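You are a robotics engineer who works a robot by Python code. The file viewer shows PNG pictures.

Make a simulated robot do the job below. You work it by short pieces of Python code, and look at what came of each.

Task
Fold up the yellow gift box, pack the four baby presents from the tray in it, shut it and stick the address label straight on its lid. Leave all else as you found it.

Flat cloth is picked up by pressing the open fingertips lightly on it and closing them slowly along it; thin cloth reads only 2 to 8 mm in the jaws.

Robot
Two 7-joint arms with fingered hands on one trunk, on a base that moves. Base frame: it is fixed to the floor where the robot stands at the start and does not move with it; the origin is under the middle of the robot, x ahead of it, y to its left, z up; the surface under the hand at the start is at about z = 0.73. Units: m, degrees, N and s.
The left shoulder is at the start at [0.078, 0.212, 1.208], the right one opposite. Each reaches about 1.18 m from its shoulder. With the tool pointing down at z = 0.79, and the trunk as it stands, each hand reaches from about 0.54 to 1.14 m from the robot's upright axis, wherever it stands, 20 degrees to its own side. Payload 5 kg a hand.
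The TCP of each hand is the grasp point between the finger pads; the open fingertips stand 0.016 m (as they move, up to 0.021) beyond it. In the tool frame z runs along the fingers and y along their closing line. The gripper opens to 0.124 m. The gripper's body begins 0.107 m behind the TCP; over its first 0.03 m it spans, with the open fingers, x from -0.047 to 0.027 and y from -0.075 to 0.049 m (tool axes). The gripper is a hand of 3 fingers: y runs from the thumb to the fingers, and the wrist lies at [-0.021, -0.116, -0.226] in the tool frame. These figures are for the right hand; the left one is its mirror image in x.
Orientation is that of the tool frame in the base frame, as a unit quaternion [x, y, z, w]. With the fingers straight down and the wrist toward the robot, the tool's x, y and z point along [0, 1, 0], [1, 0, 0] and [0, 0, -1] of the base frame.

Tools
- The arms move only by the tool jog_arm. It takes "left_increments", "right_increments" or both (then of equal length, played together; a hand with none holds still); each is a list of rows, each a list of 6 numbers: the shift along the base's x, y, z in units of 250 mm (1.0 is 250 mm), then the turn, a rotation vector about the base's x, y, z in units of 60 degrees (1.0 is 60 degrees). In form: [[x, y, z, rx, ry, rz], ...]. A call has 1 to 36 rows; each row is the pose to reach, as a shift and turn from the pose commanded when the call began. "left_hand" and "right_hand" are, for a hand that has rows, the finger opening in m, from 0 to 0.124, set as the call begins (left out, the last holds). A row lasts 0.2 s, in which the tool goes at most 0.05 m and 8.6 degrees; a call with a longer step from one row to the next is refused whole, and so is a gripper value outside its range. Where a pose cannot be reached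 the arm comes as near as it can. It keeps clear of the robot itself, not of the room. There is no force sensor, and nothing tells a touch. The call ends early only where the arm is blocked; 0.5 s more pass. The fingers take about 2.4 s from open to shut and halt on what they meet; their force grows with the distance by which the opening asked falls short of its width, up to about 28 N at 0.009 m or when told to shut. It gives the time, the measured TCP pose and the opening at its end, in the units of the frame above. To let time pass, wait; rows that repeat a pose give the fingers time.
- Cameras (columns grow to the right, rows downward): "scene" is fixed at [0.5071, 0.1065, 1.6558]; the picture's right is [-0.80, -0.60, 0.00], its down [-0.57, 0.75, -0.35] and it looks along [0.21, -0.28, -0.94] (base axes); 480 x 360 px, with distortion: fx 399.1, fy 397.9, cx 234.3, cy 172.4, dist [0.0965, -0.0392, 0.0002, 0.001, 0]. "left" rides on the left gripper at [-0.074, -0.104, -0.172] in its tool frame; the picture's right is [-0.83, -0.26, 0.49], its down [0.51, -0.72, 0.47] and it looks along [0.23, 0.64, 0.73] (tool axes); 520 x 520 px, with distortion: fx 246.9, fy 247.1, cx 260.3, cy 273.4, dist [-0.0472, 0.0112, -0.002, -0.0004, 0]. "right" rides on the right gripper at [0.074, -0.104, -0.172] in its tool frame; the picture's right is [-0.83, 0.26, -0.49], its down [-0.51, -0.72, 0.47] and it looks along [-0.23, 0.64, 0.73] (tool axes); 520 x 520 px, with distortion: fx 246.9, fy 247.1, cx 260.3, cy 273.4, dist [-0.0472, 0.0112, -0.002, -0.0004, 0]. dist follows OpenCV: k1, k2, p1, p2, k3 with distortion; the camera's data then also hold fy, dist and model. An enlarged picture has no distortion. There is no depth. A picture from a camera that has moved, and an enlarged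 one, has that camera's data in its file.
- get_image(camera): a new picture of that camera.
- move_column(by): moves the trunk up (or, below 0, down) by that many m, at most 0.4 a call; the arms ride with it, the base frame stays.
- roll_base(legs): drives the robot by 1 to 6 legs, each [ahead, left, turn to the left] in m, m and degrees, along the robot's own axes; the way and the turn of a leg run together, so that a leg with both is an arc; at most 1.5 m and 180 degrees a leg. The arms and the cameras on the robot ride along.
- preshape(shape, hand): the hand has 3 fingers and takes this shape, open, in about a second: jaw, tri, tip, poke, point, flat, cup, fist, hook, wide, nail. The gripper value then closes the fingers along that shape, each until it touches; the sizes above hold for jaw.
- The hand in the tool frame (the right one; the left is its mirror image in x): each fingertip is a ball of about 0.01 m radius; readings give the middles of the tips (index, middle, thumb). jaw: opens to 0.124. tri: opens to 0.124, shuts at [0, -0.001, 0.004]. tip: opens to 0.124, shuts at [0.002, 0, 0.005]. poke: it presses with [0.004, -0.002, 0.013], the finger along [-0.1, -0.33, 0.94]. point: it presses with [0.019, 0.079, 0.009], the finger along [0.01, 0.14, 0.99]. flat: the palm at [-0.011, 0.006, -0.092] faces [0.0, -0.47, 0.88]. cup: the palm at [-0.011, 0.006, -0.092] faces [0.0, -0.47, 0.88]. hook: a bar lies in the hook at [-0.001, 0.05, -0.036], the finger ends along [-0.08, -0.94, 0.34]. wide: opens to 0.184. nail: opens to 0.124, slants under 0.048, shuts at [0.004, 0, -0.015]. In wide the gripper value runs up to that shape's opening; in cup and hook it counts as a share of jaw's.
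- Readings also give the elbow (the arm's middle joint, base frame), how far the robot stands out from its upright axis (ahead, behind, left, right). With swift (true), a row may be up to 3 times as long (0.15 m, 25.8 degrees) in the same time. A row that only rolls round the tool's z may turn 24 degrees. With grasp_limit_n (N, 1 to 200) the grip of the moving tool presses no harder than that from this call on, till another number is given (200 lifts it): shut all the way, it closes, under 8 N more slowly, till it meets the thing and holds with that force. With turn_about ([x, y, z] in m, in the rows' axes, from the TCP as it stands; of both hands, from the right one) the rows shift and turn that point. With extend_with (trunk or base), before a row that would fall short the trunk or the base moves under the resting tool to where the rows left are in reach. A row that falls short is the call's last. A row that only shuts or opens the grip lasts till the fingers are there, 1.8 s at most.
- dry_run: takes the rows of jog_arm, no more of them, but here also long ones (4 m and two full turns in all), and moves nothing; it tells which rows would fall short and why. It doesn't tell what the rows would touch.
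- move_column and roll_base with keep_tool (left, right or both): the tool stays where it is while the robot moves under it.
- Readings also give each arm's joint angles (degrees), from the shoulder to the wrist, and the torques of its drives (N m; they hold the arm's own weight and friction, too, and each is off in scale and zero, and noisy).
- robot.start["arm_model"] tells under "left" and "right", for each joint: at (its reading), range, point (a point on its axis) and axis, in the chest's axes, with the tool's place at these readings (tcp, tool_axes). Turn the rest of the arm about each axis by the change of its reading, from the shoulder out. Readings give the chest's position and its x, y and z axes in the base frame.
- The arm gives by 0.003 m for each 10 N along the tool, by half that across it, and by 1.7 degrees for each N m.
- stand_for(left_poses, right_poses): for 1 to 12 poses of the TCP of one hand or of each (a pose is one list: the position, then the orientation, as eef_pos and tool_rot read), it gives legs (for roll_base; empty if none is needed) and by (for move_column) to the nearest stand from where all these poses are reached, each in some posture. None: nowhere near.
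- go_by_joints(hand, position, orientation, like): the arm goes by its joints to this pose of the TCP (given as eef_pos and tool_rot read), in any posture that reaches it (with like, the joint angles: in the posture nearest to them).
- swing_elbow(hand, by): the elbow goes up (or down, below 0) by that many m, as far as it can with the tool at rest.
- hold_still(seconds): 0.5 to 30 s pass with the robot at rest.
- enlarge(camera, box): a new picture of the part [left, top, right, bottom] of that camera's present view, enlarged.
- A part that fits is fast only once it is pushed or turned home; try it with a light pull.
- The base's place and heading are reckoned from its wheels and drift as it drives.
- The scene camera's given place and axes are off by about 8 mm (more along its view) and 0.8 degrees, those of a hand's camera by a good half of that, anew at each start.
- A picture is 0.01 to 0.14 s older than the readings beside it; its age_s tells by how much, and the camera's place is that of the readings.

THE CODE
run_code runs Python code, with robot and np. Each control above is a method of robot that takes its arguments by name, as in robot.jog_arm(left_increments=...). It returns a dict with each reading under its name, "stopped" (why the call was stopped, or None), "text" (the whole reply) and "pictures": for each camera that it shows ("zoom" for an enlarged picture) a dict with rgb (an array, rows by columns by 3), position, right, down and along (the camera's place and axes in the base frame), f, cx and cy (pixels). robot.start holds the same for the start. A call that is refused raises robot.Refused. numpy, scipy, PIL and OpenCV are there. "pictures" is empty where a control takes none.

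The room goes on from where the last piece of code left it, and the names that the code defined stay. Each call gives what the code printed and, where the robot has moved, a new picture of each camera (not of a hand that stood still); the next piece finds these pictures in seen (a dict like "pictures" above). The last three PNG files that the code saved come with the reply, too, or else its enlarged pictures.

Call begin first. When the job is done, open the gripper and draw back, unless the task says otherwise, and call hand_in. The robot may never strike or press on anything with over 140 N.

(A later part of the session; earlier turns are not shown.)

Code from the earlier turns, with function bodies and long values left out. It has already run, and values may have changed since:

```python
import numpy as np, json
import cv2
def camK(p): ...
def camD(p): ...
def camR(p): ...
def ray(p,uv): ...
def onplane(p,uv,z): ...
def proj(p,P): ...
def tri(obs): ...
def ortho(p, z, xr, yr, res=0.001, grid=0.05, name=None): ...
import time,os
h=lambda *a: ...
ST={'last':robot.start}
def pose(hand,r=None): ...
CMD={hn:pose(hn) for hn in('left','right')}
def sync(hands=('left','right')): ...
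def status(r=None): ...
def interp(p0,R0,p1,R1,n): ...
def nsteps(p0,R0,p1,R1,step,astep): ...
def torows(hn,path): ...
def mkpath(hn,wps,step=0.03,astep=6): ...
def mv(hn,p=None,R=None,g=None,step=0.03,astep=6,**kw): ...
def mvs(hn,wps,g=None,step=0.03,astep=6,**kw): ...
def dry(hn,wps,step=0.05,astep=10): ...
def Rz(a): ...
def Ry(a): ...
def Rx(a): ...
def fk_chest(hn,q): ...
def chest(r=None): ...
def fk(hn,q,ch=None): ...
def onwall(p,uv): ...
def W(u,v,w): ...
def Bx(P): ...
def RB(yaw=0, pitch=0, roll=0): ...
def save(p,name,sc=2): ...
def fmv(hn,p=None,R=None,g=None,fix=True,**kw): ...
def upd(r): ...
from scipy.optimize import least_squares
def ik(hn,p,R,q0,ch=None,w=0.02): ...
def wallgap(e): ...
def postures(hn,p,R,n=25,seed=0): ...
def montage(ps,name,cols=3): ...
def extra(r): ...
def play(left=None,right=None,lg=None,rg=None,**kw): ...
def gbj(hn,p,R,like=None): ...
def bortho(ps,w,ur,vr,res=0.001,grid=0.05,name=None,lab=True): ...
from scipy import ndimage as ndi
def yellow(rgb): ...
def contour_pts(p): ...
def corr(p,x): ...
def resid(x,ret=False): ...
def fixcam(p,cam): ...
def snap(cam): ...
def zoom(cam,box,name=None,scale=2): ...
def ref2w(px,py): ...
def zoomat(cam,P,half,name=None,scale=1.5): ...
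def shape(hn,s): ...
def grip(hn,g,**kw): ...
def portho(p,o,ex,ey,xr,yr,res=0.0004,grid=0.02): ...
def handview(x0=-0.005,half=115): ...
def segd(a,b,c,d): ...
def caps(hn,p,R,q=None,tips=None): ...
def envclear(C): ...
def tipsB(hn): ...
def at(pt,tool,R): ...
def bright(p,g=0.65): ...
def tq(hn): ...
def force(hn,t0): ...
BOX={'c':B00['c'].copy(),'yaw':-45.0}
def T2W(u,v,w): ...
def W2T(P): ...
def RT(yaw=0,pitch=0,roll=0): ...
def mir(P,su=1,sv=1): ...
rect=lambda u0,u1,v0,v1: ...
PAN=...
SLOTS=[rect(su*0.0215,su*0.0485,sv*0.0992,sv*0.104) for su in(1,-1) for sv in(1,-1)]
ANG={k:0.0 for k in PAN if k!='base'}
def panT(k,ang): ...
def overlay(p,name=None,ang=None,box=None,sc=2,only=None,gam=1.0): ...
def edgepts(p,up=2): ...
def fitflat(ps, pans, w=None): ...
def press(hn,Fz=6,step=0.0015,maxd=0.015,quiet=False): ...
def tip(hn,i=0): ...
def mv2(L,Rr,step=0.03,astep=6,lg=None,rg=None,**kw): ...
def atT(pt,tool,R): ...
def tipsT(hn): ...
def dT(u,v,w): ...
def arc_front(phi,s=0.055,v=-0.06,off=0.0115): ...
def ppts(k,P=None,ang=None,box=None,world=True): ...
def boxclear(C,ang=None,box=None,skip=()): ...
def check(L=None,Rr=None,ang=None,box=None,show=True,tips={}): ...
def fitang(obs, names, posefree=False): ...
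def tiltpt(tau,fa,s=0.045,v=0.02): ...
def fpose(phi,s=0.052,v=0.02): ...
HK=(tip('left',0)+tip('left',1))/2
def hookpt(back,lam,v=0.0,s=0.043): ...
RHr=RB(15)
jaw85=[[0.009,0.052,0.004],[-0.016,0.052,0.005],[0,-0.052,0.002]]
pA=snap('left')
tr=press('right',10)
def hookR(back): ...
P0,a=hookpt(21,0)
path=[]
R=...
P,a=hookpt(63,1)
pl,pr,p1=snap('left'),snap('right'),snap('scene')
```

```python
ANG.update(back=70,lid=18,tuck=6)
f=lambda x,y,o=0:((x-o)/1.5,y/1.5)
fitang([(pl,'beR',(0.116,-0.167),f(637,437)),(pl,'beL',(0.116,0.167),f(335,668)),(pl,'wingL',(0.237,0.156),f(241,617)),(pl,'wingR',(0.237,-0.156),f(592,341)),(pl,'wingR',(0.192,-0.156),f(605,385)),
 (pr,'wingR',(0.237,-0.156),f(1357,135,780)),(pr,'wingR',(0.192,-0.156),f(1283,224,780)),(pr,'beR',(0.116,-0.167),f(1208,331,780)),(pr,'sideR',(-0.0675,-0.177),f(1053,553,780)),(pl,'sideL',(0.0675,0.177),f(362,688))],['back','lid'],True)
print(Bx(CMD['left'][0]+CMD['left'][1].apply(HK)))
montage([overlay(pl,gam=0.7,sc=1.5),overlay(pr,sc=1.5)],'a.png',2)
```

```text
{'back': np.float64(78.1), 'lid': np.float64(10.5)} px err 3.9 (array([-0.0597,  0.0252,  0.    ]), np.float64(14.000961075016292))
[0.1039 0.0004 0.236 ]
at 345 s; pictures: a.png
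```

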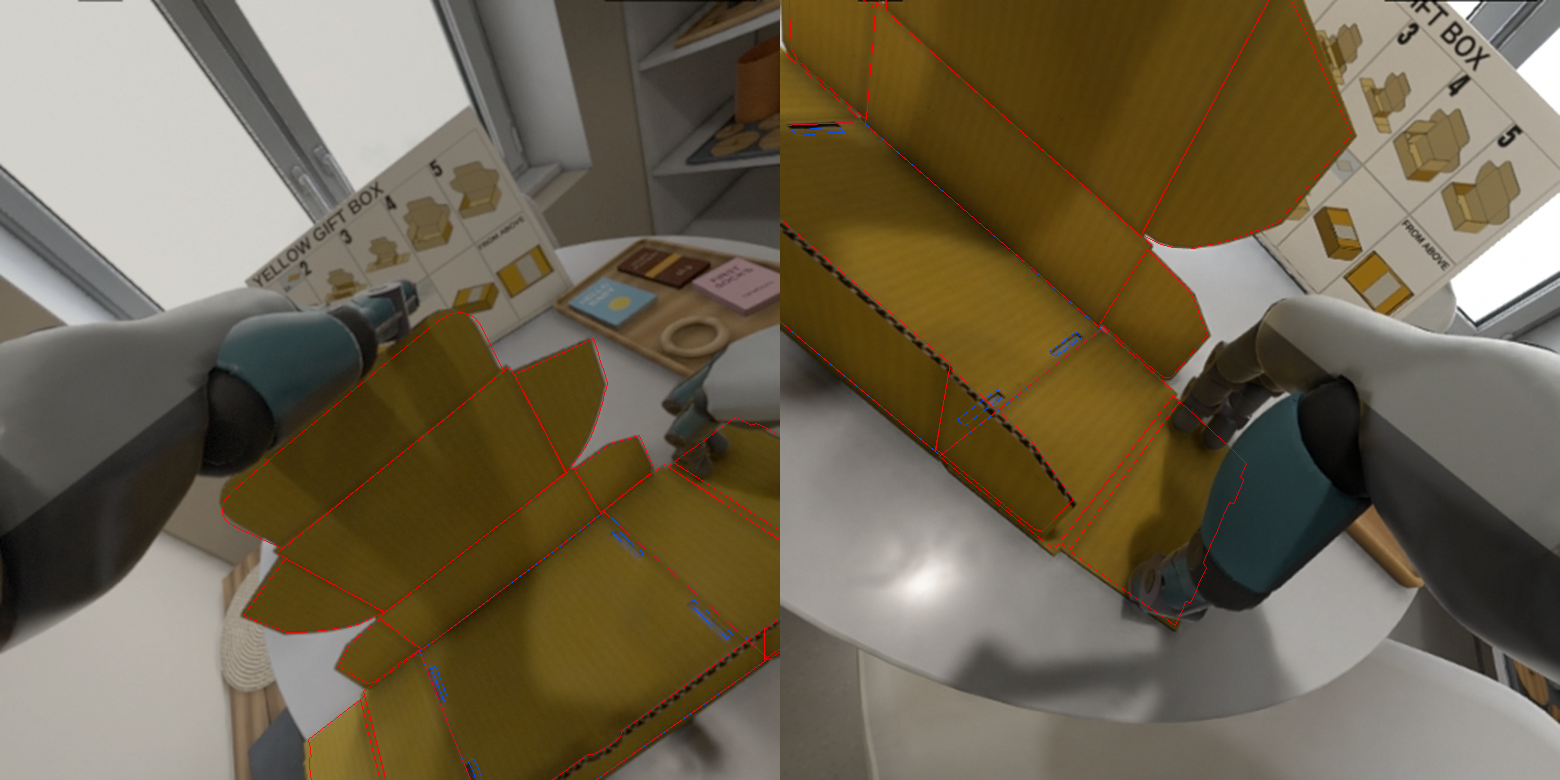

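```python
def hookpt(back,lid=11,tuck=5,v=0.0,s=0.043):
    a=dict(ANG,back=back,lid=lid,tuck=tuck)
    return ppts('tuck',[(0.264+s,v,-0.012)],a)[0],a
R=CMD['left'][1]
play(left=[(hookpt(b)[0]-R.apply(HK),R) for b in np.arange(80,122.1,3)]); print(force('right',tr)); status()
ANG.update(back=122,lid=11,tuck=5); pl,pr,p1=snap('left'),snap('right'),snap('scene')
montage([overlay(pl,gam=0.7,sc=1.5),overlay(pr,sc=1.5)],'a.png',2)
```

```text
[ 0.7  1.  11.3]
left [ 0.454  -0.0349  0.8976] err [-0.0003  0.0013 -0.0006] aerr [ 0.2 -0.1 -0. ] gap 0.04 q [43.4, 29.5, -16.5, 139.3, 18.3, -92.4, 27.0] elb [0.2856 0.4155 0.7997] wallgap 0.314
right [ 0.4433 -0.2782  0.7478] err [0.0004 0.0023 0.0038] aerr [-0.1 -0.1  0.1] gap 0.082 q [121.8, 33.8, -121.9, 106.0, 38.7, -46.7, 83.8] elb [ 0.011  -0.476   1.1989] wallgap 1.237
t 348.8 stopped None
at 349 s; pictures: scene, left, a.png
```

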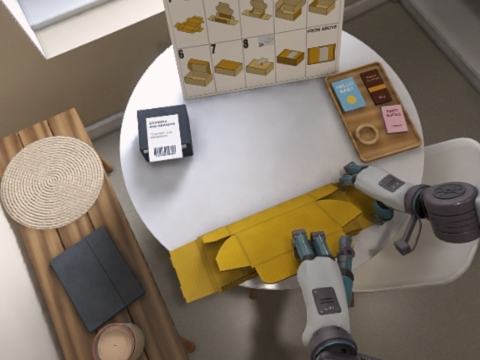

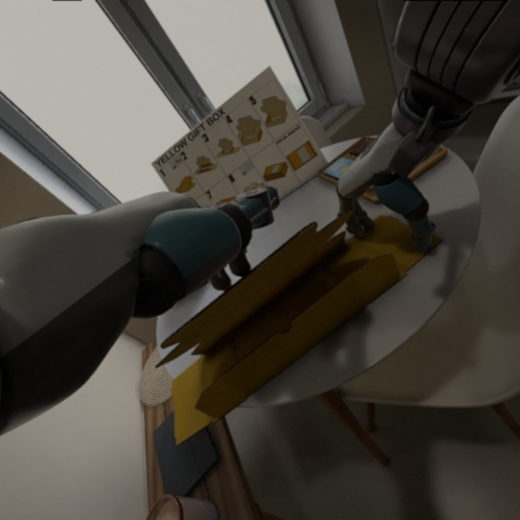

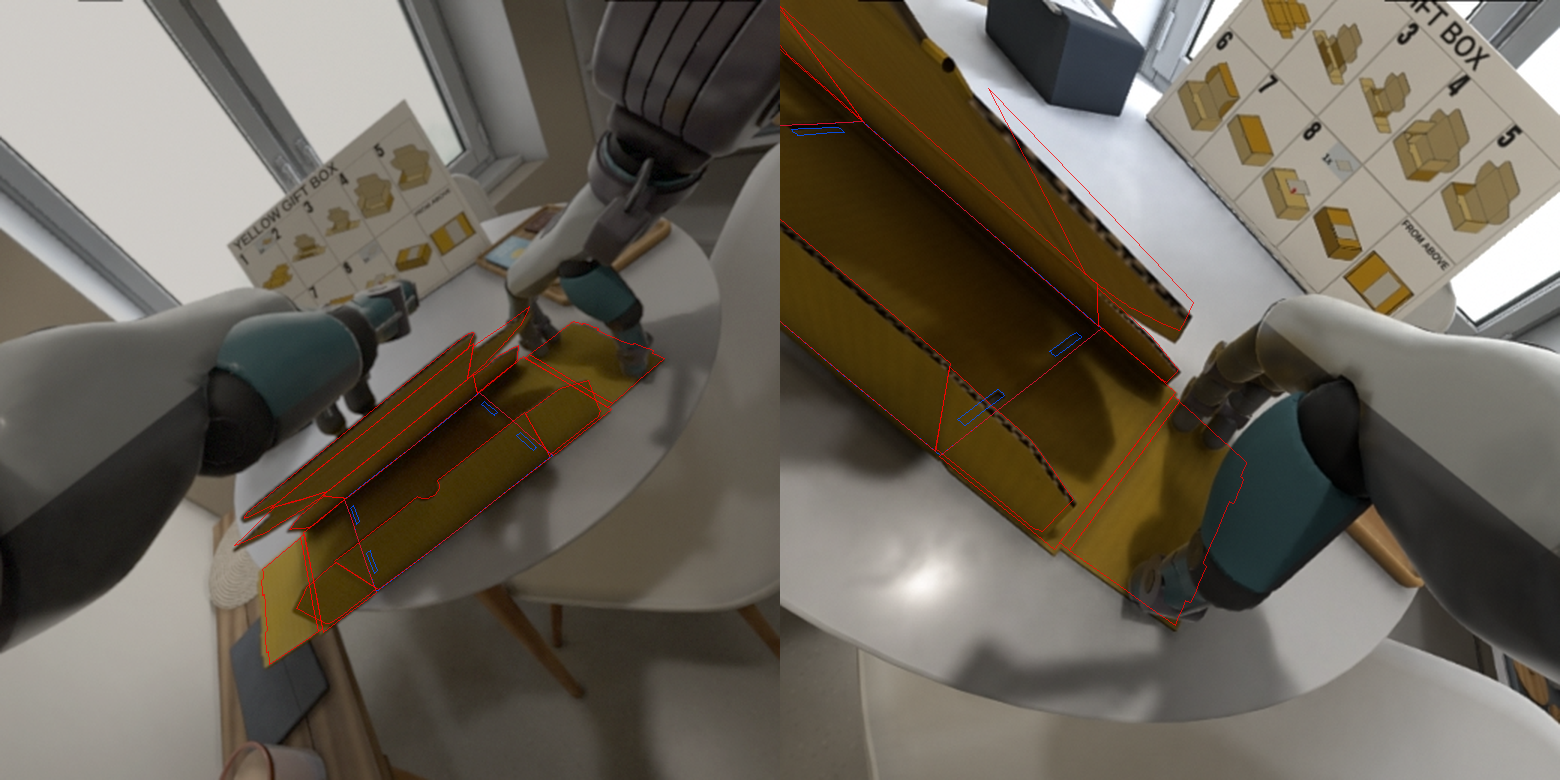

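```python
play(left=[(hookpt(b,l,l/2)[0]-R.apply(HK),R) for b,l in zip(np.linspace(120,74,14),np.linspace(10,0,14))])
mv('left',CMD['left'][0]+[0,0,0.06])
mvs('left',[(W(0.02,0.12,0.32),RB(-15,10)),(W(-0.06,0.2,0.2),RB(-30,10))]); status()
ANG.update(back=87,lid=0,tuck=0); pl,pr,p1=snap('left'),snap('right'),snap('scene')
montage([overlay(pl,gam=0.7,sc=1.5),overlay(pr,sc=1.5)],'a.png',2); overlay(p1,'b.png')
```

```text
left [0.6046 0.1001 0.9304] err [-0.0011  0.0025 -0.0011] aerr [ 0.3 -0.2  0.1] gap 0.04 q [42.3, 39.1, 10.4, 122.0, 56.7, -86.3, -6.9] elb [0.318  0.4933 0.8509] wallgap 0.23
right [ 0.4433 -0.2783  0.7477] err [0.0004 0.0022 0.0037] aerr [-0.1 -0.1  0.1] gap 0.0821 q [121.8, 33.8, -121.9, 106.0, 38.7, -46.7, 83.8] elb [ 0.011  -0.476   1.1989] wallgap 1.237
t 356.0 stopped None
at 356 s; pictures: scene, left, a.png, b.png
```

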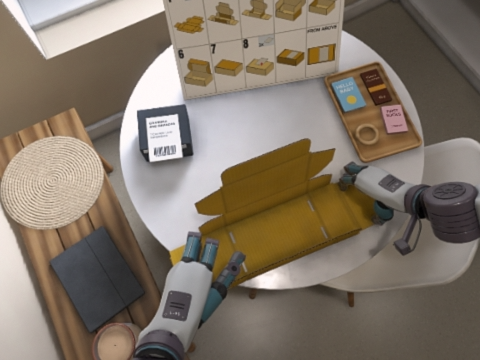

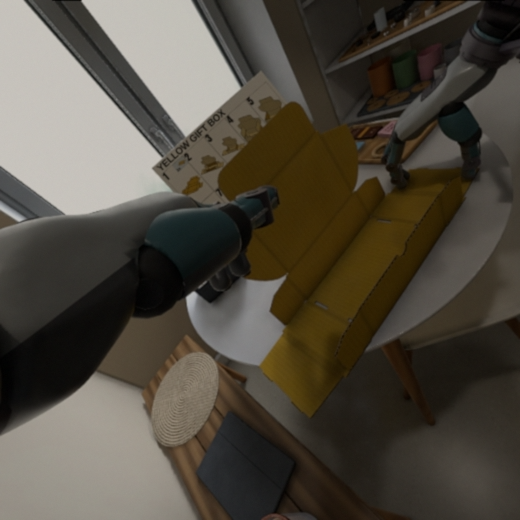

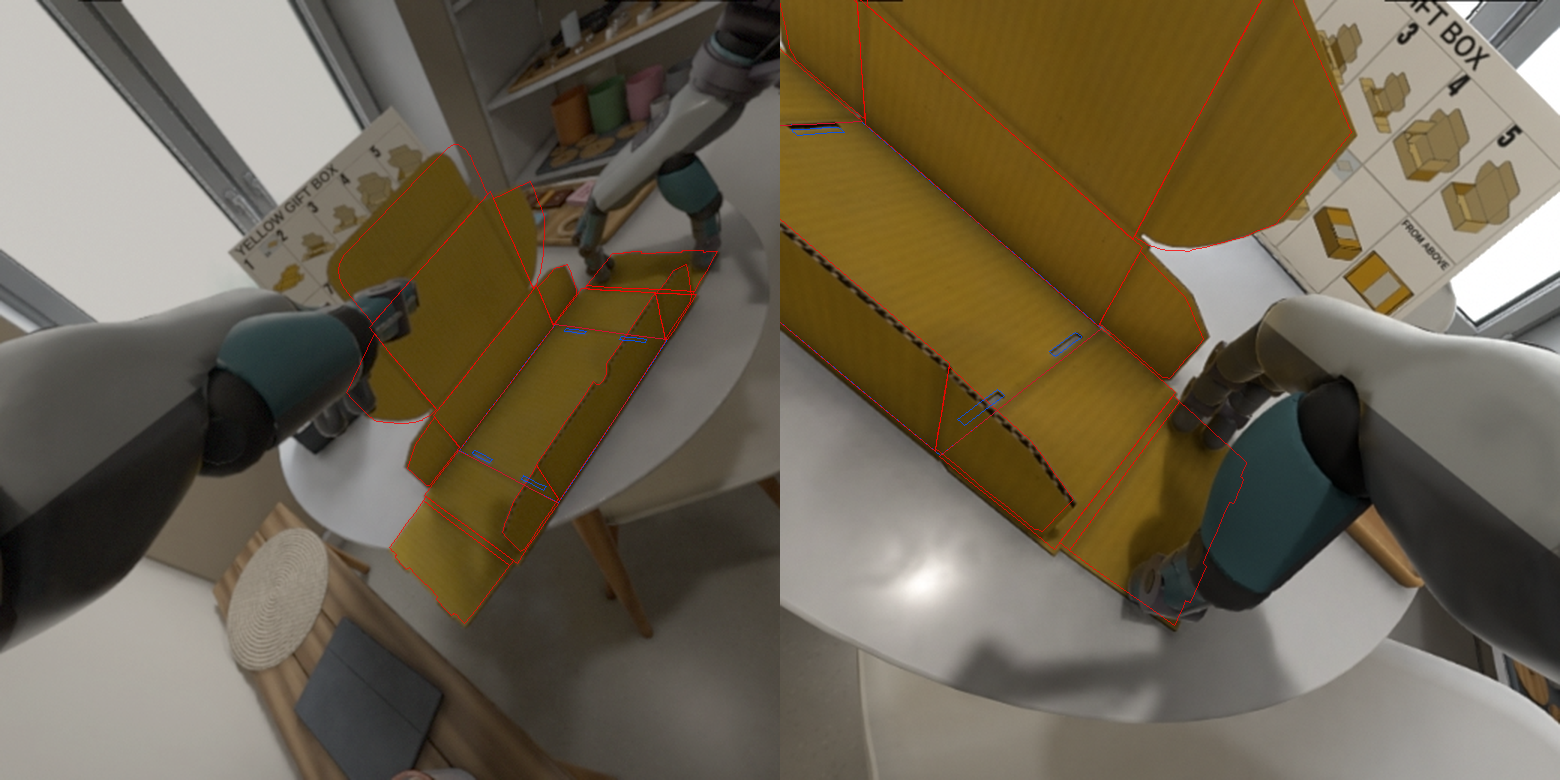

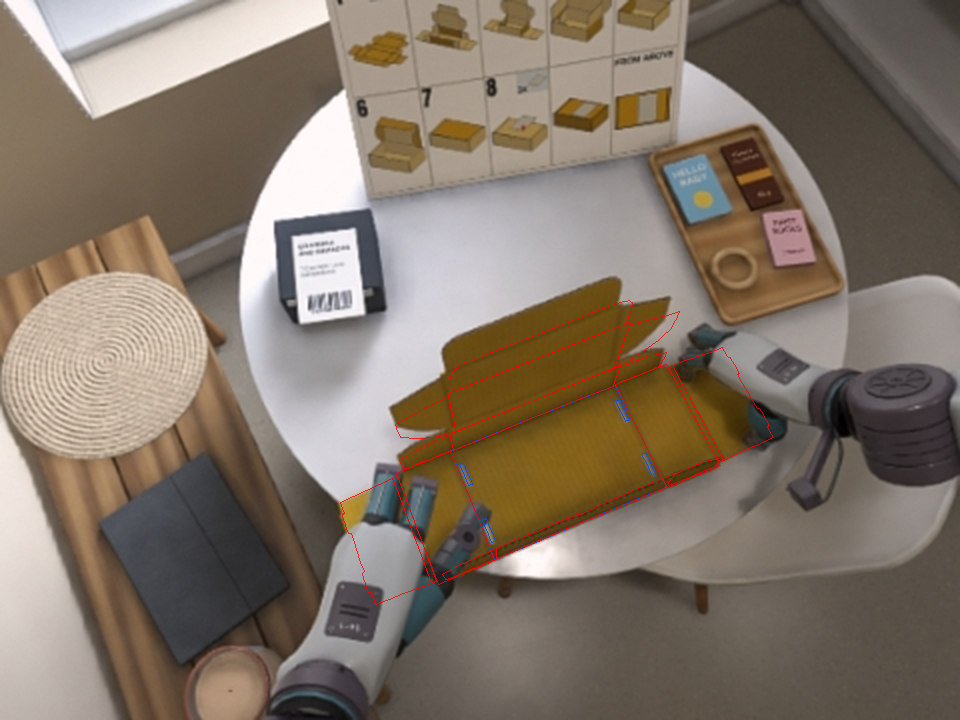

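```python
from matplotlib.path import Path as MPath
```

```text
Traceback (most recent call last):
  File "code58", line 2, in <module>
    from matplotlib.path import Path as MPath
ModuleNotFoundError: No module named 'matplotlib'
at 356 s; pictures: none, as the robot has not moved
```

```python
_MASK={}
for k in PAN:
    m=np.zeros((700,700),np.uint8); cv2.fillPoly(m,[np.round(np.array(PAN[k][3])*1000+350).astype(np.int32)[:,::-1]],1); _MASK[k]=m
def inpan(k,P):
    I=np.clip(np.round(np.asarray(P)*1000+350).astype(int),0,699); return _MASK[k][I[:,0],I[:,1]]>0
_EDG={}
for k in PAN:
    E=[]
    for P in [PAN[k][3]]+(SLOTS if k=='base' else []):
        slot=P is not PAN[k][3]; P=np.array(list(P)+[P[0]])
        for a,b in zip(P[:-1],P[1:]):
            L=np.linalg.norm(b-a)
            if L<0.005: continue
            d=(b-a)/L; nn=np.array([-d[1],d[0]]); n=max(1,int(L/0.005))
            for t in (np.arange(n)+0.5)/n:
                q=a+(b-a)*t; o=q+nn*0.002 if not inpan(k,[q+nn*0.002])[0] else q-nn*0.002
                rel=[j for j in PAN if (PAN[j][0]==k or PAN[k][0]==j) and inpan(j,[o])[0]]
                if slot or not rel: E.append(np.r_[q,q+d*0.002])
    _EDG[k]=np.array(E).reshape(-1,4)
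def visible(p,Q,own,ang,box):
    o=np.array(p['position']); vis=np.ones(len(Q),bool); D=Q-o
    for j in PAN:
        F=ppts(j,[(0,0,0),(1,0,0),(0,1,0)],ang,box); e1,e2=F[1]-F[0],F[2]-F[0]; n=np.cross(e1,e2)
        t=((F[0]-o)@n)/(D@n+1e-12); X=o+D*t[:,None]-F[0]
        hit=(t>0)&((1-t)*np.linalg.norm(D,axis=1)>0.004)&inpan(j,np.c_[X@e1,X@e2])&(own!=j)
        vis&=~hit
    return vis
def autofit(ps,names,posefree=True,rads=(0.012,0.007,0.004,0.003),only=None,prior=0.02,quiet=False):
    F=[]
    for p in ps:
        a=cv2.GaussianBlur(p['rgb'].astype(np.float32),(0,0),0.7)+3; F.append((np.log(a.sum(2)),yellow(a-3)))
    ks=[k for k in PAN if len(_EDG[k]) and (only is None or k in only)]; own=np.concatenate([[k]*len(_EDG[k]) for k in ks])
    x0=np.r_[[ANG[n] for n in names],[0,0,0] if posefree else []].astype(float); x=x0.copy(); B0=dict(BOX)
    def un(x):
        a=dict(ANG); a.update(zip(names,map(float,x[:len(names)]))); b=dict(B0)
        if posefree: b['c']=B0['c']+[x[-3]/1000,x[-2]/1000,0]; b['yaw']=float(B0['yaw']+x[-1])
        return a,b
    pts=lambda a,b,sl:np.vstack([ppts(k,_EDG[k][:,sl],a,b) for k in ks])
    for rad in rads:
      for rep in range(2):
        a,b=un(x); Q=pts(a,b,slice(0,2)); Q2=pts(a,b,slice(2,4)); M=[]
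        for p,(Lg,Yl) in zip(ps,F):
            uv=proj(p,Q); t=proj(p,Q2)-uv; t/=np.linalg.norm(t,axis=1)[:,None]+1e-9; n=np.c_[-t[:,1],t[:,0]]
            H,Wd=Lg.shape; sc=p['f']/np.linalg.norm(Q-p['position'],axis=1)
            ok=visible(p,Q,own,a,b)&(uv[:,0]>4)&(uv[:,0]<Wd-5)&(uv[:,1]>4)&(uv[:,1]<H-5)
            r=np.maximum(rad*sc,2.0); s_=np.linspace(-1,1,25)[None]*r[:,None]; X=uv[:,None]+n[:,None]*s_[...,None]
            g=lambda I,o:ndi.map_coordinates(I,[X[...,1]+n[:,None,1]*o,X[...,0]+n[:,None,0]*o],order=1,mode='nearest')
            y1,y2=g(Yl,1.2),g(Yl,-1.2)
            G=(np.minimum(np.abs(g(Lg,0.8)-g(Lg,-0.8)),0.35)+1.5*np.abs(y1-y2))*(np.maximum(g(Yl,2.5),g(Yl,-2.5))>0.4)
            G=G*np.exp(-0.5*(s_/r[:,None])**2); i=G.argmax(1); gm=G.max(1); ok&=(gm>0.07)&(i>0)&(i<24)
            M.append((ok,X[np.arange(len(X)),i][ok],n[ok],sc[ok]))
        def f(x):
            Q=pts(*un(x),slice(0,2))
            return np.concatenate([((proj(p,Q[ok])-X)*n).sum(1)/sc*1000 for p,(ok,X,n,sc) in zip(ps,M) if ok.any()]+[(x-x0)*prior])
        s_=least_squares(f,x,loss='cauchy',f_scale=max(0.8,rad*250),max_nfev=6,diff_step=None); x=s_.x
    a,b=un(x); ANG.update(a); BOX.update(b)
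    if not quiet: print({n:round(ANG[n],1) for n in names},'T',W2T(BOX['c'])[:2].round(4),round(BOX['yaw']+45,2),'n',len(s_.fun),'med mm',np.median(np.abs(s_.fun)).round(2))
def look(names=(),posefree=True,cams=('left','right','scene'),show=True,**kw):
    global PS
    PS={c:snap(c) for c in cams}
    if names or posefree: autofit(list(PS.values()),list(names),posefree,**kw)
    if show:
        montage([overlay(PS[c],gam=0.7 if c=='left' else 0.9,sc=1.5) for c in cams if c!='scene'],'a.png',2)
ANG.update(back=83); t=time.time()
autofit([pl,pr,p1],['front','back','lid','tuck']); print(time.time()-t)
montage([overlay(pl,gam=0.7,sc=1.5),overlay(pr,sc=1.5)],'a.png',2); overlay(p1,'b.png')
```

```text
{'front': 94.9, 'back': 78.4, 'lid': 3.0, 'tuck': 0.6} T [-0.0613  0.0251] 14.02 n 999 med mm 0.86
1.5132339000701904
at 356 s; pictures: a.png, b.png
```

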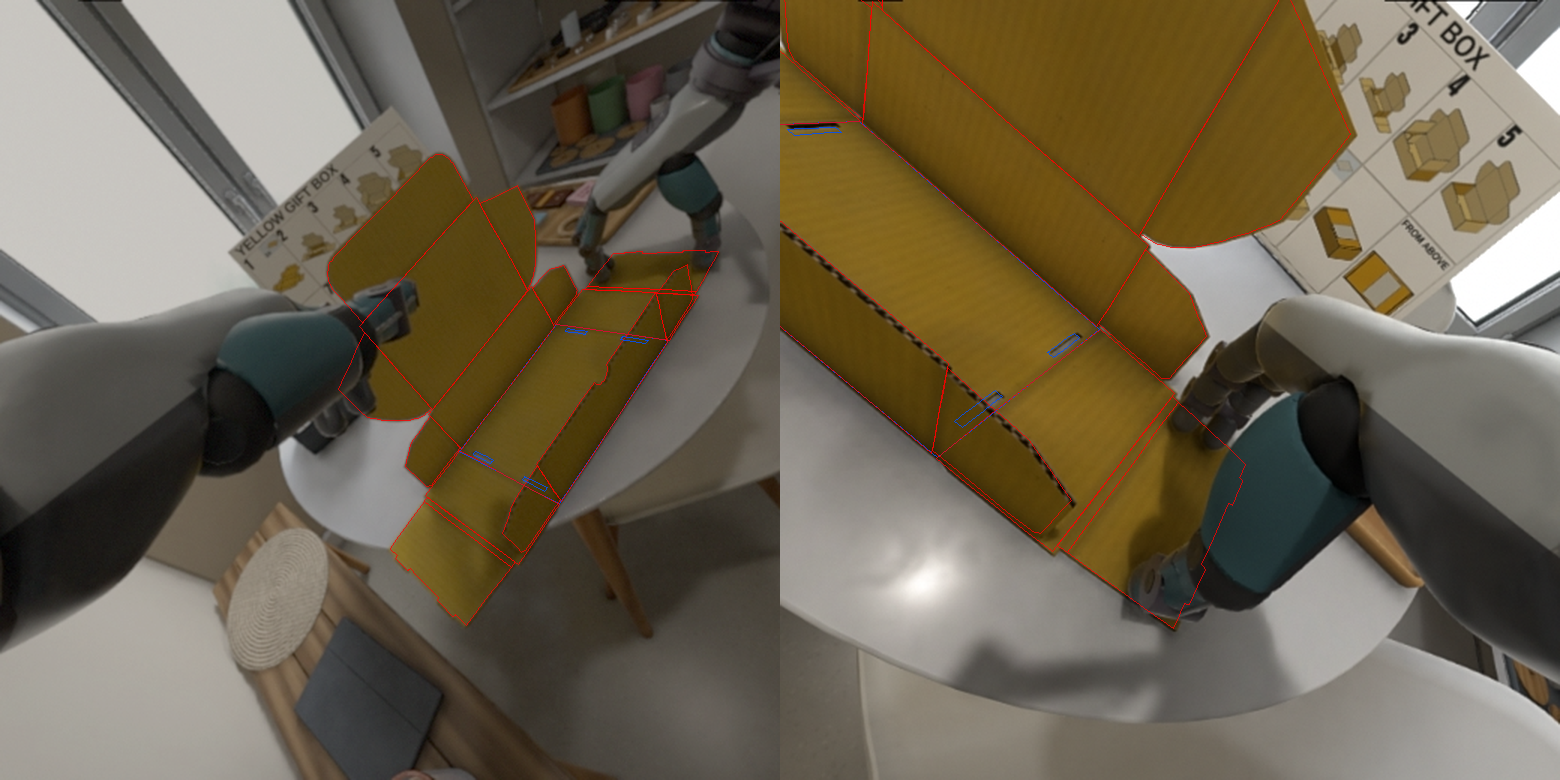

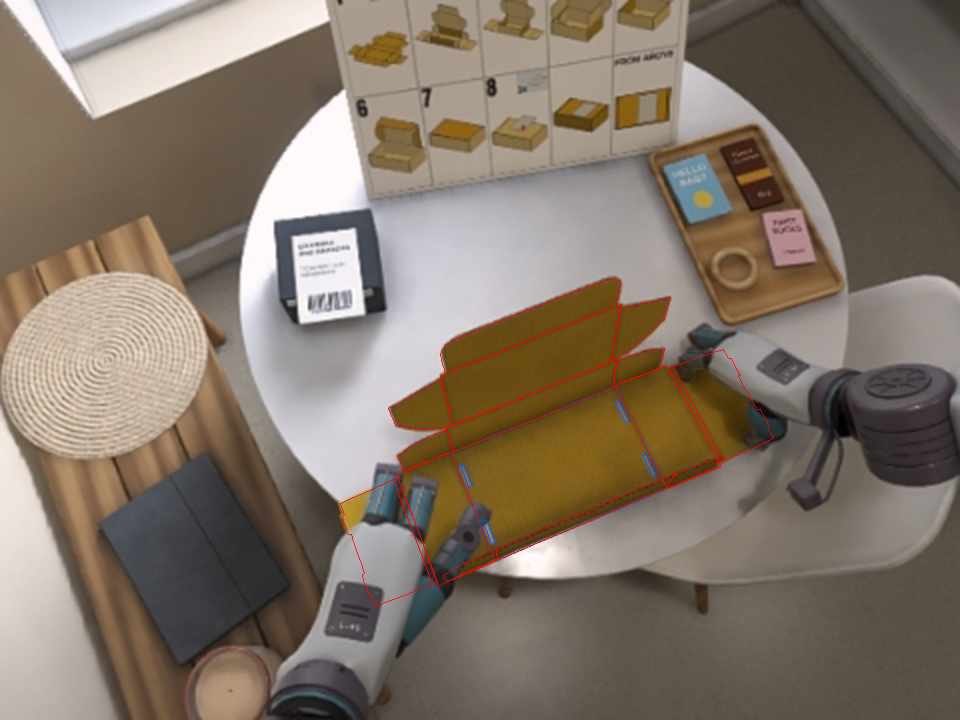

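```python
R=RB(-12,14)
P,a=hookpt(73,3,0); print(Bx(P))
mvs('left',[(W(-0.02,0.12,0.31)-R.apply(HK),R),(W(0.13,0.0,0.30)-R.apply(HK),R)]); fmv('left',P-R.apply(HK),R,step=0.015)
play(left=[(hookpt(b,min(12,3+(b-76)*0.3),min(5,(b-76)*0.15))[0]-R.apply(HK),R) for b in np.arange(76,130.1,3)]); upd(robot.hold_still(seconds=1))
ANG.update(back=130,lid=12,tuck=5); look(['back','lid','tuck'],show=False)
play(left=[(hookpt(b,l,l/2)[0]-R.apply(HK),R) for b,l in zip(np.linspace(128,78,15),np.linspace(11,0,15))])
mv('left',CMD['left'][0]+[0,0,0.06])
mvs('left',[(W(0.02,0.12,0.32),RB(-15,10)),(W(-0.06,0.2,0.2),RB(-30,10))])
ANG.update(back=87,lid=3,tuck=0); look(['front','back','lid','tuck'])
```

```text
[0.1401 0.     0.231 ]
{'back': 131.2, 'lid': 11.6, 'tuck': -1.3} T [-0.0603  0.0265] 14.0 n 860 med mm 0.77
{'front': 94.7, 'back': 98.3, 'lid': -15.8, 'tuck': 170.5} T [-0.0602  0.0255] 14.07 n 850 med mm 0.78
at 373 s; pictures: scene, left, a.png
```

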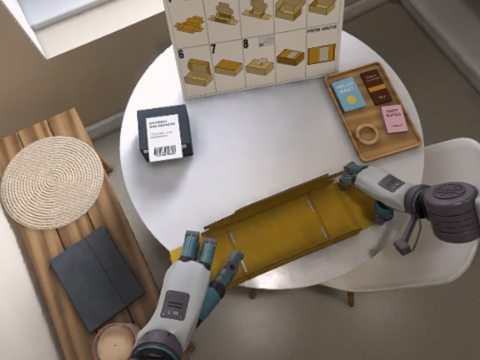

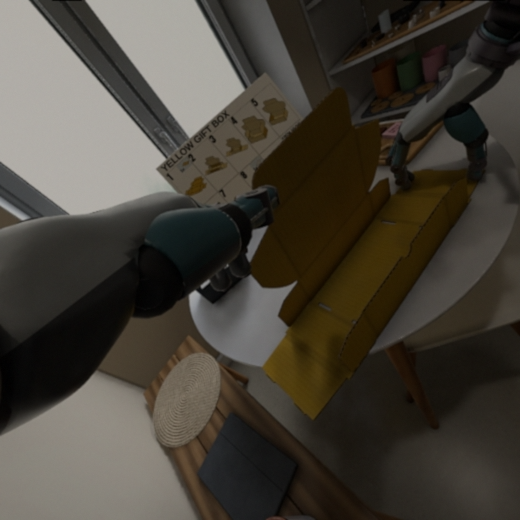

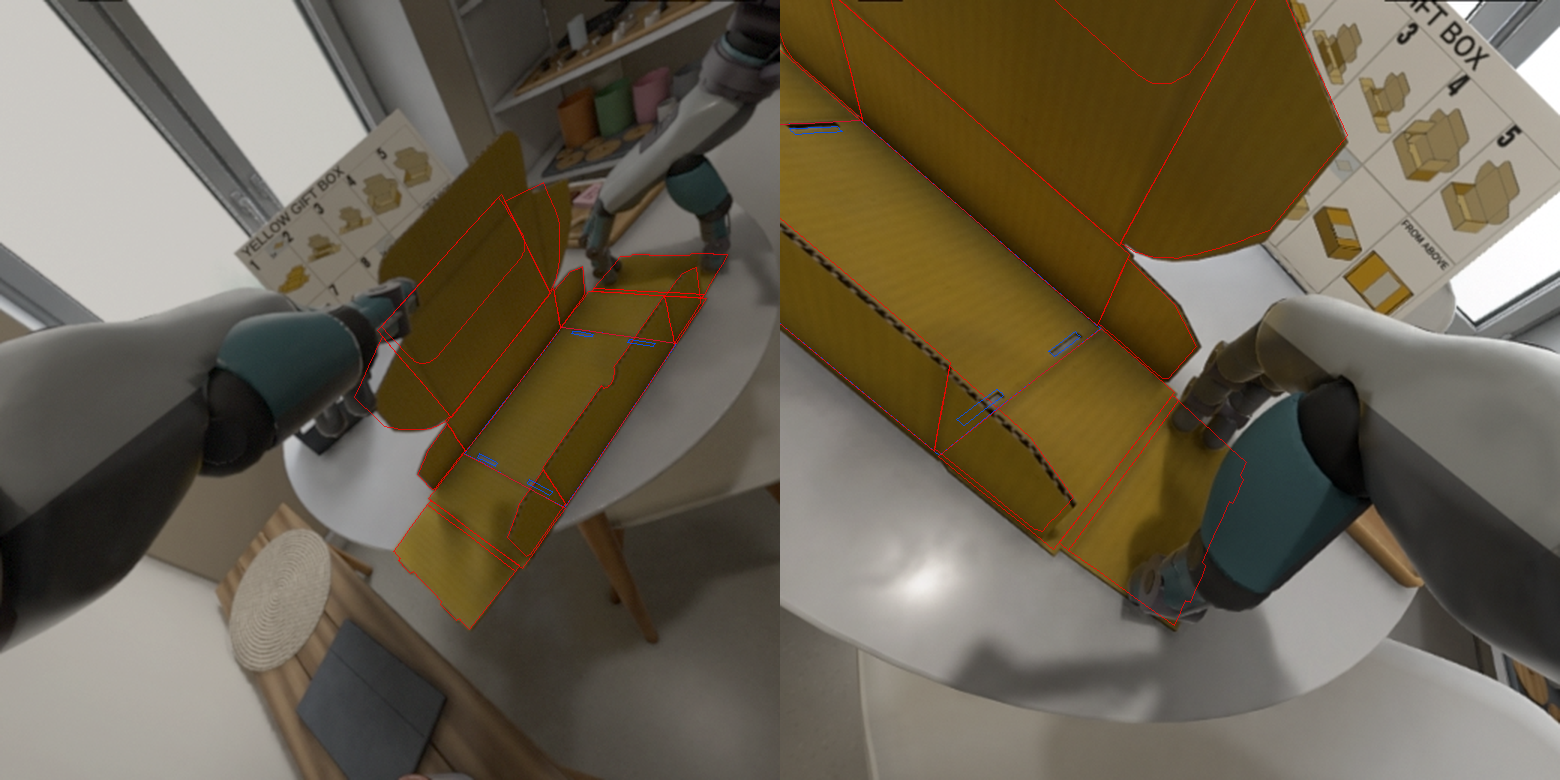

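```python
ANG.update(back=98,lid=2,tuck=0); autofit(list(PS.values()),['front','back','lid','tuck'],prior=0.1)
upd(robot.hold_still(seconds=20)); look(['front','back','lid','tuck'],prior=0.1)
```

```text
{'front': 94.8, 'back': 98.0, 'lid': 0.1, 'tuck': 2.6} T [-0.0601  0.0252] 14.12 n 935 med mm 0.76
{'front': 94.8, 'back': 97.8, 'lid': 0.5, 'tuck': 2.3} T [-0.0602  0.0261] 14.05 n 923 med mm 0.81
at 393 s; pictures: scene, a.png
```

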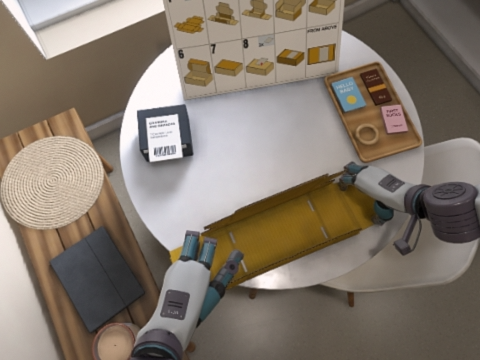

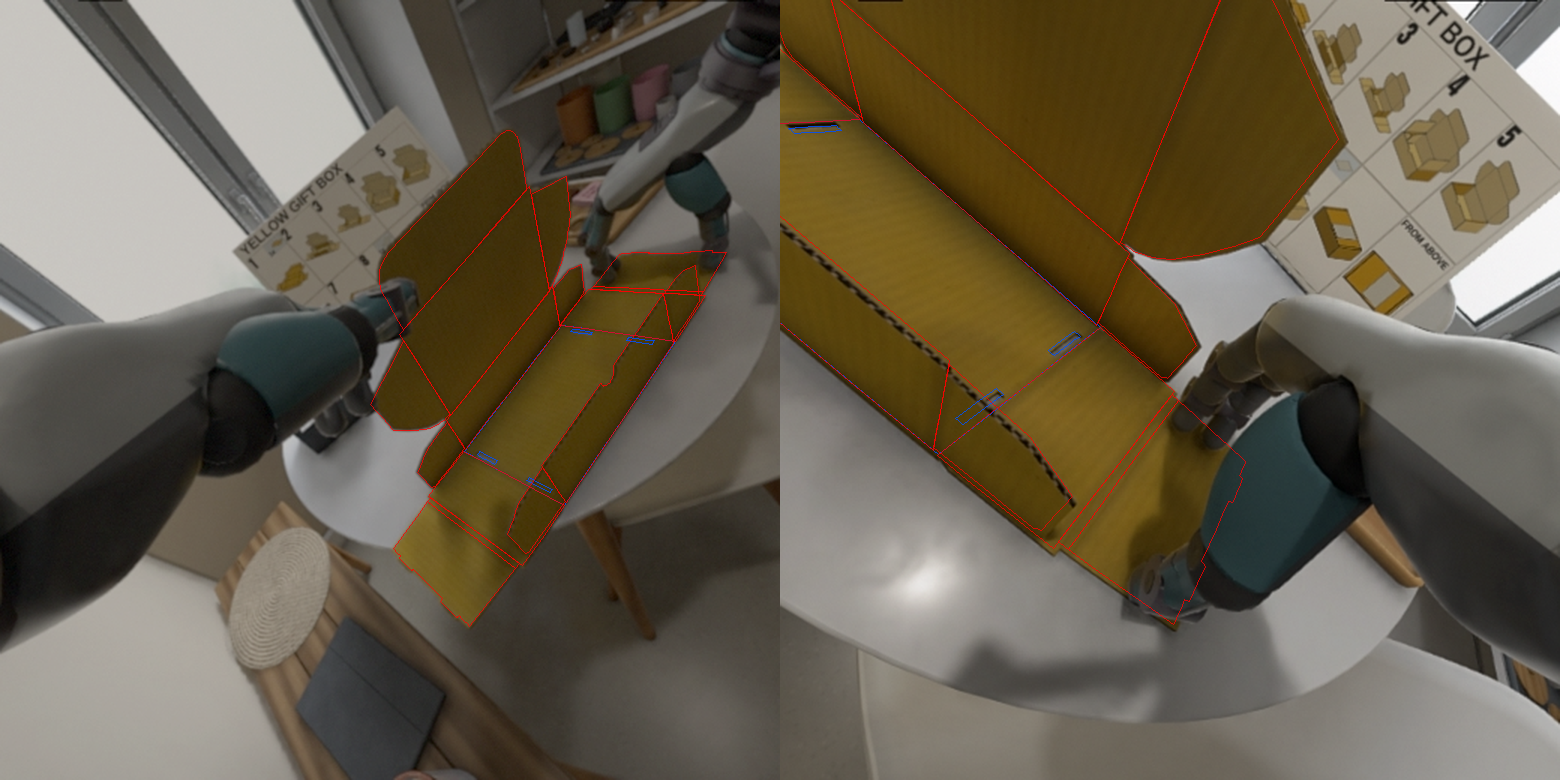

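```python
shape('left','point'); upd(robot.hold_still(seconds=0.5)); PTL=tip('left',0)
R=RB(-15,25)
def lidin(back,lid=0,uf=0.18,v=0.0,off=0.0115): return ppts('lid',[(uf,v,off)],dict(ANG,back=back,lid=lid))[0]
check((lidin(100)-R.apply(PTL),R)); check((lidin(70)-R.apply(PTL),R),None,dict(ANG,back=70))
fmv('left',lidin(115)+[0,0,0.02]-R.apply(PTL),R)
def pushback(to,hold=0):
    play(left=[(lidin(b)-R.apply(PTL),R) for b in np.arange(108,to-0.1,-4)]+[(lidin(to)-R.apply(PTL),R)])
    if hold: upd(robot.hold_still(seconds=hold))
    play(left=[(lidin(b)-R.apply(PTL),R) for b in np.arange(to+5,116,6)])
pushback(72)
ANG['back']=93; look(['back','lid','tuck'],prior=0.1,rads=(0.02,0.012,0.007,0.004))
```

```text
point [[-0.0196, 0.0815, -0.0022], [0.0138, -0.0095, -0.0638], [-0.0243, 0.0405, -0.0319]] 0.0 None
  left q=[32, 15, -3, 124, 16, -62, 2] elbz=0.74 env 0.153 palm/table box [(0.052, 'palm', 'tuck'), (0.115, 'w2', 'front')]
  right env 0.086 palm/table box [(0.022, 'palm', 'wingR'), (0.096, 'w2', 'wingR')] | hands 0.140 ('cam', 'cam')
  left q=[39, 15, -4, 117, 17, -61, 1] elbz=0.75 env 0.148 w2/table box [(0.083, 'palm', 'lid'), (0.09, 'w2', 'front')]
  right env 0.086 palm/table box [(0.065, 'palm', 'wingR'), (0.097, 'w2', 'feR')] | hands 0.120 ('cam', 'cam')
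{'back': 77.3, 'lid': 23.8, 'tuck': 33.8} T [-0.0615  0.0278] 13.83 n 877 med mm 1.09
at 402 s; pictures: scene, left, a.png
```

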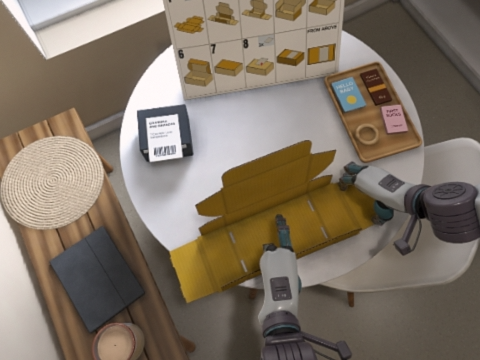

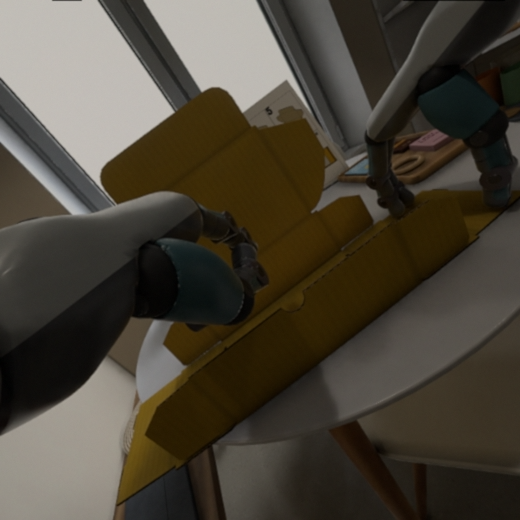

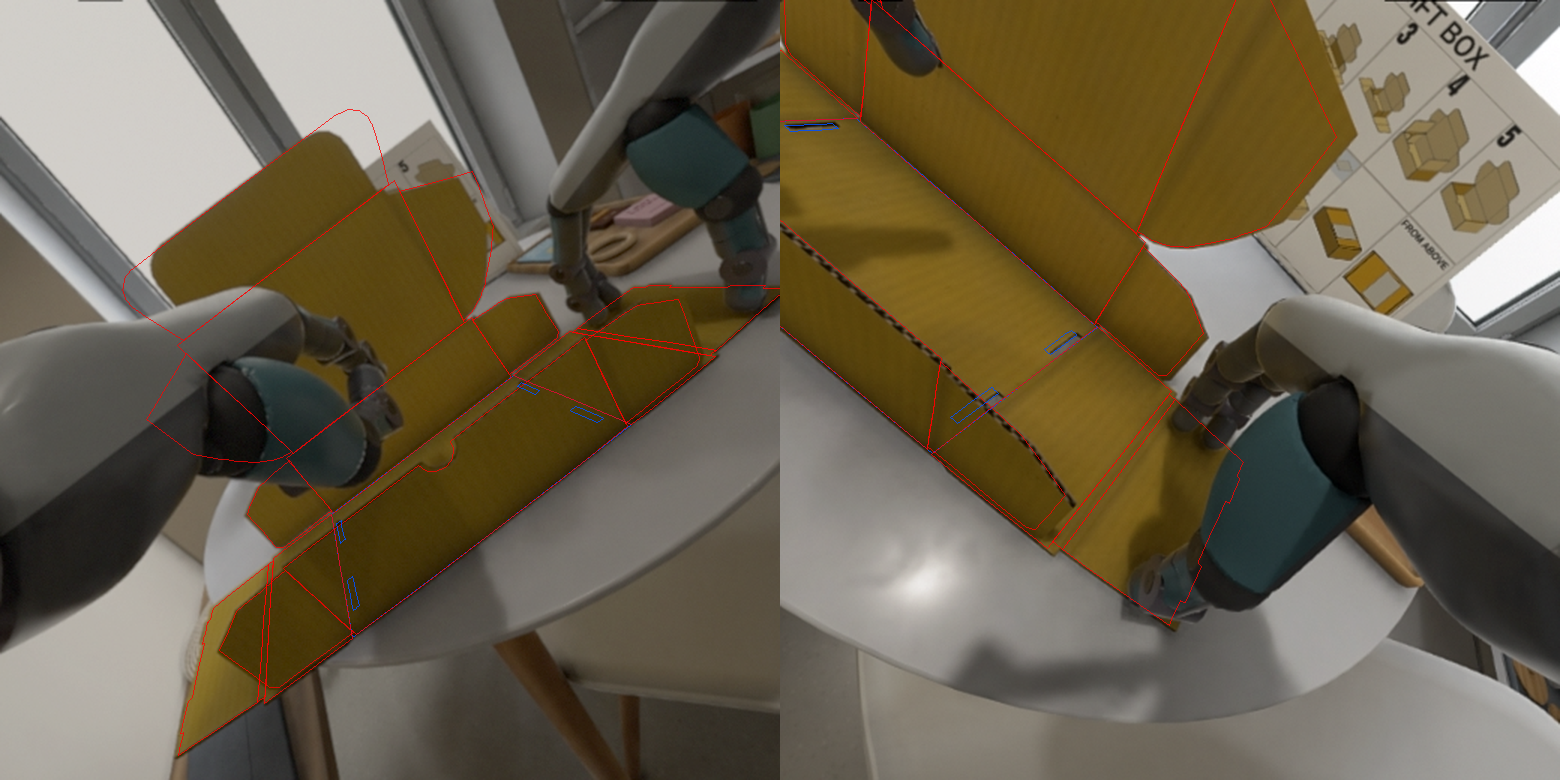

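```python
ANG.update(back=78,lid=2,tuck=0); autofit(list(PS.values()),['front','back','lid','tuck'],prior=0.1)
R=RB(-10,-3)
def frontin(phi,s=0.056,v=-0.045): return ppts('front',[(-0.067-s,v,0.0115)],dict(ANG,front=phi))[0]
mv('left',W(-0.03,-0.02,0.13)-R.apply(PTL),R); fmv('left',frontin(108)-R.apply(PTL),R,step=0.015)
mv('left',frontin(87)-R.apply(PTL),R,step=0.004); print(tipsB('left')[0]); mv('left',frontin(108)-R.apply(PTL),R,step=0.01); mv('left',W(-0.03,0.0,0.13)-R.apply(PTL),R)
R=RB(-10,0)
mvs('left',[(W(-0.01,0.0,0.29)-R.apply(PTL),R),(W(0.15,0.0,0.285)-R.apply(PTL),R)])
pb=lambda b:ppts('tuck',[(0.313,0,-0.0115)],dict(ANG,back=b,lid=2,tuck=0))[0]
fmv('left',pb(73)-R.apply(PTL),R,step=0.015); play(left=[(pb(b)-R.apply(PTL),R) for b in np.arange(75,91.1,2)]); mv('left',pb(82)-R.apply(PTL),R); mv('left',CMD['left'][0]+[0,0,0.05])
mvs('left',[(W(-0.02,0.15,0.32),RB(-15,5)),(W(-0.05,0.22,0.18),RB(-20,5))])
ANG.update(back=87,front=89); look(['front','back','lid','tuck'],prior=0.1)
```

```text
{'front': 95.3, 'back': 80.0, 'lid': 2.5, 'tuck': -0.2} T [-0.0612  0.0268] 13.83 n 972 med mm 0.93
[-0.0591 -0.0459  0.0589]
NOTE {'stopped in row 11 (left hand)': 'the arm was blocked; the commanded pose is now the measured one'}
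STOPPED: stopped in row 11 (left hand): the arm was blocked; the commanded pose is now the measured one
Traceback (most recent call last):
  File "code63", line 11, in <module>
    mvs('left',[(W(-0.02,0.15,0.32),RB(-15,5)),(W(-0.05,0.22,0.18),RB(-20,5))])
    ~~~^^^^^^^^^^^^^^^^^^^^^^^^^^^^^^^^^^^^^^^^^^^^^^^^^^^^^^^^^^^^^^^^^^^^^^^^
  File "code6", line 62, in mvs
    return play(**{hn:mkpath(hn,wps,step,astep),hn[0]+'g':g},**kw)
  File "code16", line 27, in play
    print('STOPPED:',r['stopped']); sync([hn for hn in P if P[hn] is not None]); raise RuntimeError('stopped or short')
                                                                                 ^^^^^^^^^^^^^^^^^^^^^^^^^^^^^^^^^^^^^^
RuntimeError: stopped or short
at 423 s; pictures: scene, left
```

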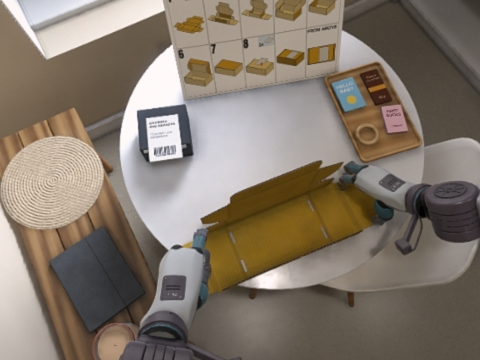

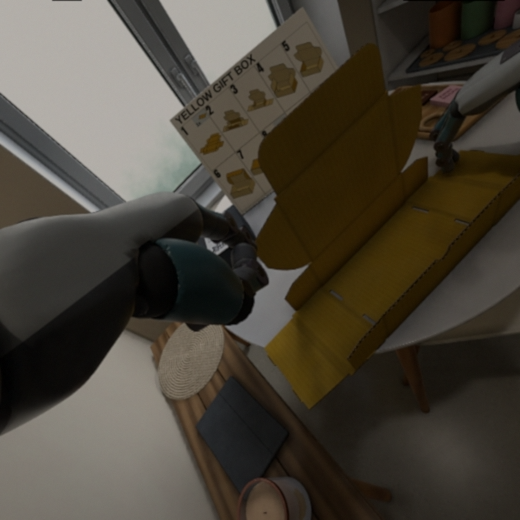

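```python
print(ST['last']['text']); status()
```

```text
time: 422.6
left_eef_pos: [0.6225, 0.095, 0.9226]
left_tool_rot: [0.941, 0.334, 0.011, 0.045]
left_finger_gap: 0.0
left_shape: point
left_fingertips: [[-0.0186, 0.0779, -0.0001], [0.0142, -0.0091, -0.0687], [-0.0229, 0.0371, -0.0315]]
left_joint angles: [45.3, 57.5, -5.8, 120.6, 56.7, -74.0, 15.0]
left_joint torques: [25.68, 23.89, 15.26, 5.67, -0.18, 1.21, 0.19]
left_elbow: [0.3631, 0.5748, 0.9634]
right_eef_pos: [0.4446, -0.2789, 0.7509]
right_tool_rot: [0.807, 0.59, 0.004, 0.0]
right_finger_gap: 0.0843
right_shape: jaw
right_fingertips: [[0.0082, 0.0506, 0.0043], [-0.0161, 0.0526, 0.0038], [-0.0005, -0.0531, 0.0039]]
right_joint angles: [121.6, 34.0, -121.5, 106.2, 38.5, -46.5, 83.8]
right_joint torques: [38.0, -2.09, 18.61, -1.42, -0.7, 0.17, 0.22]
right_elbow: [0.0045, -0.4782, 1.1987]
left joints allow a turn about the tool's z of: [200.0, -130.0]
trunk travel left (down, up): [-0.399, 0.165]
robot x, y, heading: [-0.1353, 0.1774, -34.9]
stands out: [0.832, 0.271, 0.71, 0.545]
chest position: [-0.0872, 0.1421, 1.2138]
chest axes: [[0.7115, -0.4972, -0.4966], [0.5728, 0.8197, 0.0], [0.407, -0.2845, 0.868]]
stopped in row 11 (left hand): the arm was blocked; the commanded pose is now the measured one
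left [0.6225 0.095  0.9226] err [0. 0. 0.] aerr [0. 0. 0.] gap 0.0 q [45.3, 57.5, -5.8, 120.6, 56.7, -74.0, 15.0] elb [0.3631 0.5748 0.9634] wallgap 0.137
right [ 0.4446 -0.2789  0.7509] err [0.0017 0.0016 0.0069] aerr [ 0.3 -0.4  0.3] gap 0.0843 q [121.6, 34.0, -121.5, 106.2, 38.5, -46.5, 83.8] elb [ 0.0045 -0.4782  1.1987] wallgap 1.241
t 422.6 stopped stopped in row 11 (left hand): the arm was blocked; the commanded pose is now the measured one
at 423 s; pictures: none, as the robot has not moved
```

```python
mv('left',CMD['left'][0]+dT(0.0,-0.04,0.0),step=0.015); r=upd(robot.swing_elbow(hand='left',by=-0.15)); status()
mv('right',CMD['right'][0]+[0,0,0.05],step=0.01); mv('right',CMD['right'][0]+[0,0,0.1])
fmv('right',W(-0.08,-0.2,0.3),RB(70,25)); status()
pr=snap('right'); Ph=np.array([0.43,0.68,0.97]); print(proj(pr,Ph)); z=zoomat('right',Ph,70,'a.png',2)
```

```text
WALL near 0.14847540000000004 [0.369, 0.5591, 0.953]
left [0.5931 0.0679 0.9232] err [-0.0011  0.0012  0.0006] aerr [-0.2  0.2 -0. ] gap 0.0 q [47.8, 24.7, 10.4, 124.0, 38.8, -100.4, -3.6] elb [0.3024 0.3788 0.8061] wallgap 0.34
right [ 0.4446 -0.2794  0.7508] err [0.0017 0.0011 0.0068] aerr [ 0.3 -0.4  0.3] gap 0.0854 q [121.7, 34.0, -121.5, 106.3, 38.5, -46.5, 83.8] elb [ 0.0045 -0.4782  1.1987] wallgap 1.241
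t 426.0 stopped None
left [0.5937 0.0686 0.9232] err [-0.0005  0.0019  0.0006] aerr [ 0.  -0.1  0. ] gap 0.0 q [47.9, 24.7, 10.2, 123.9, 38.4, -100.5, -3.7] elb [0.3007 0.3798 0.805 ] wallgap 0.34
right [ 0.3834 -0.2317  1.0313] err [ 0.0012  0.0006 -0.0002] aerr [ 0.1 -0.2  0.1] gap 0.0855 q [126.6, 57.0, -100.7, 116.2, 122.8, -25.9, -36.3] elb [-0.1754 -0.5198  1.2321] wallgap 1.355
t 433.6 stopped None
[[39.2183 73.209 ]]
at 434 s; pictures: scene, right, left, a.png
```

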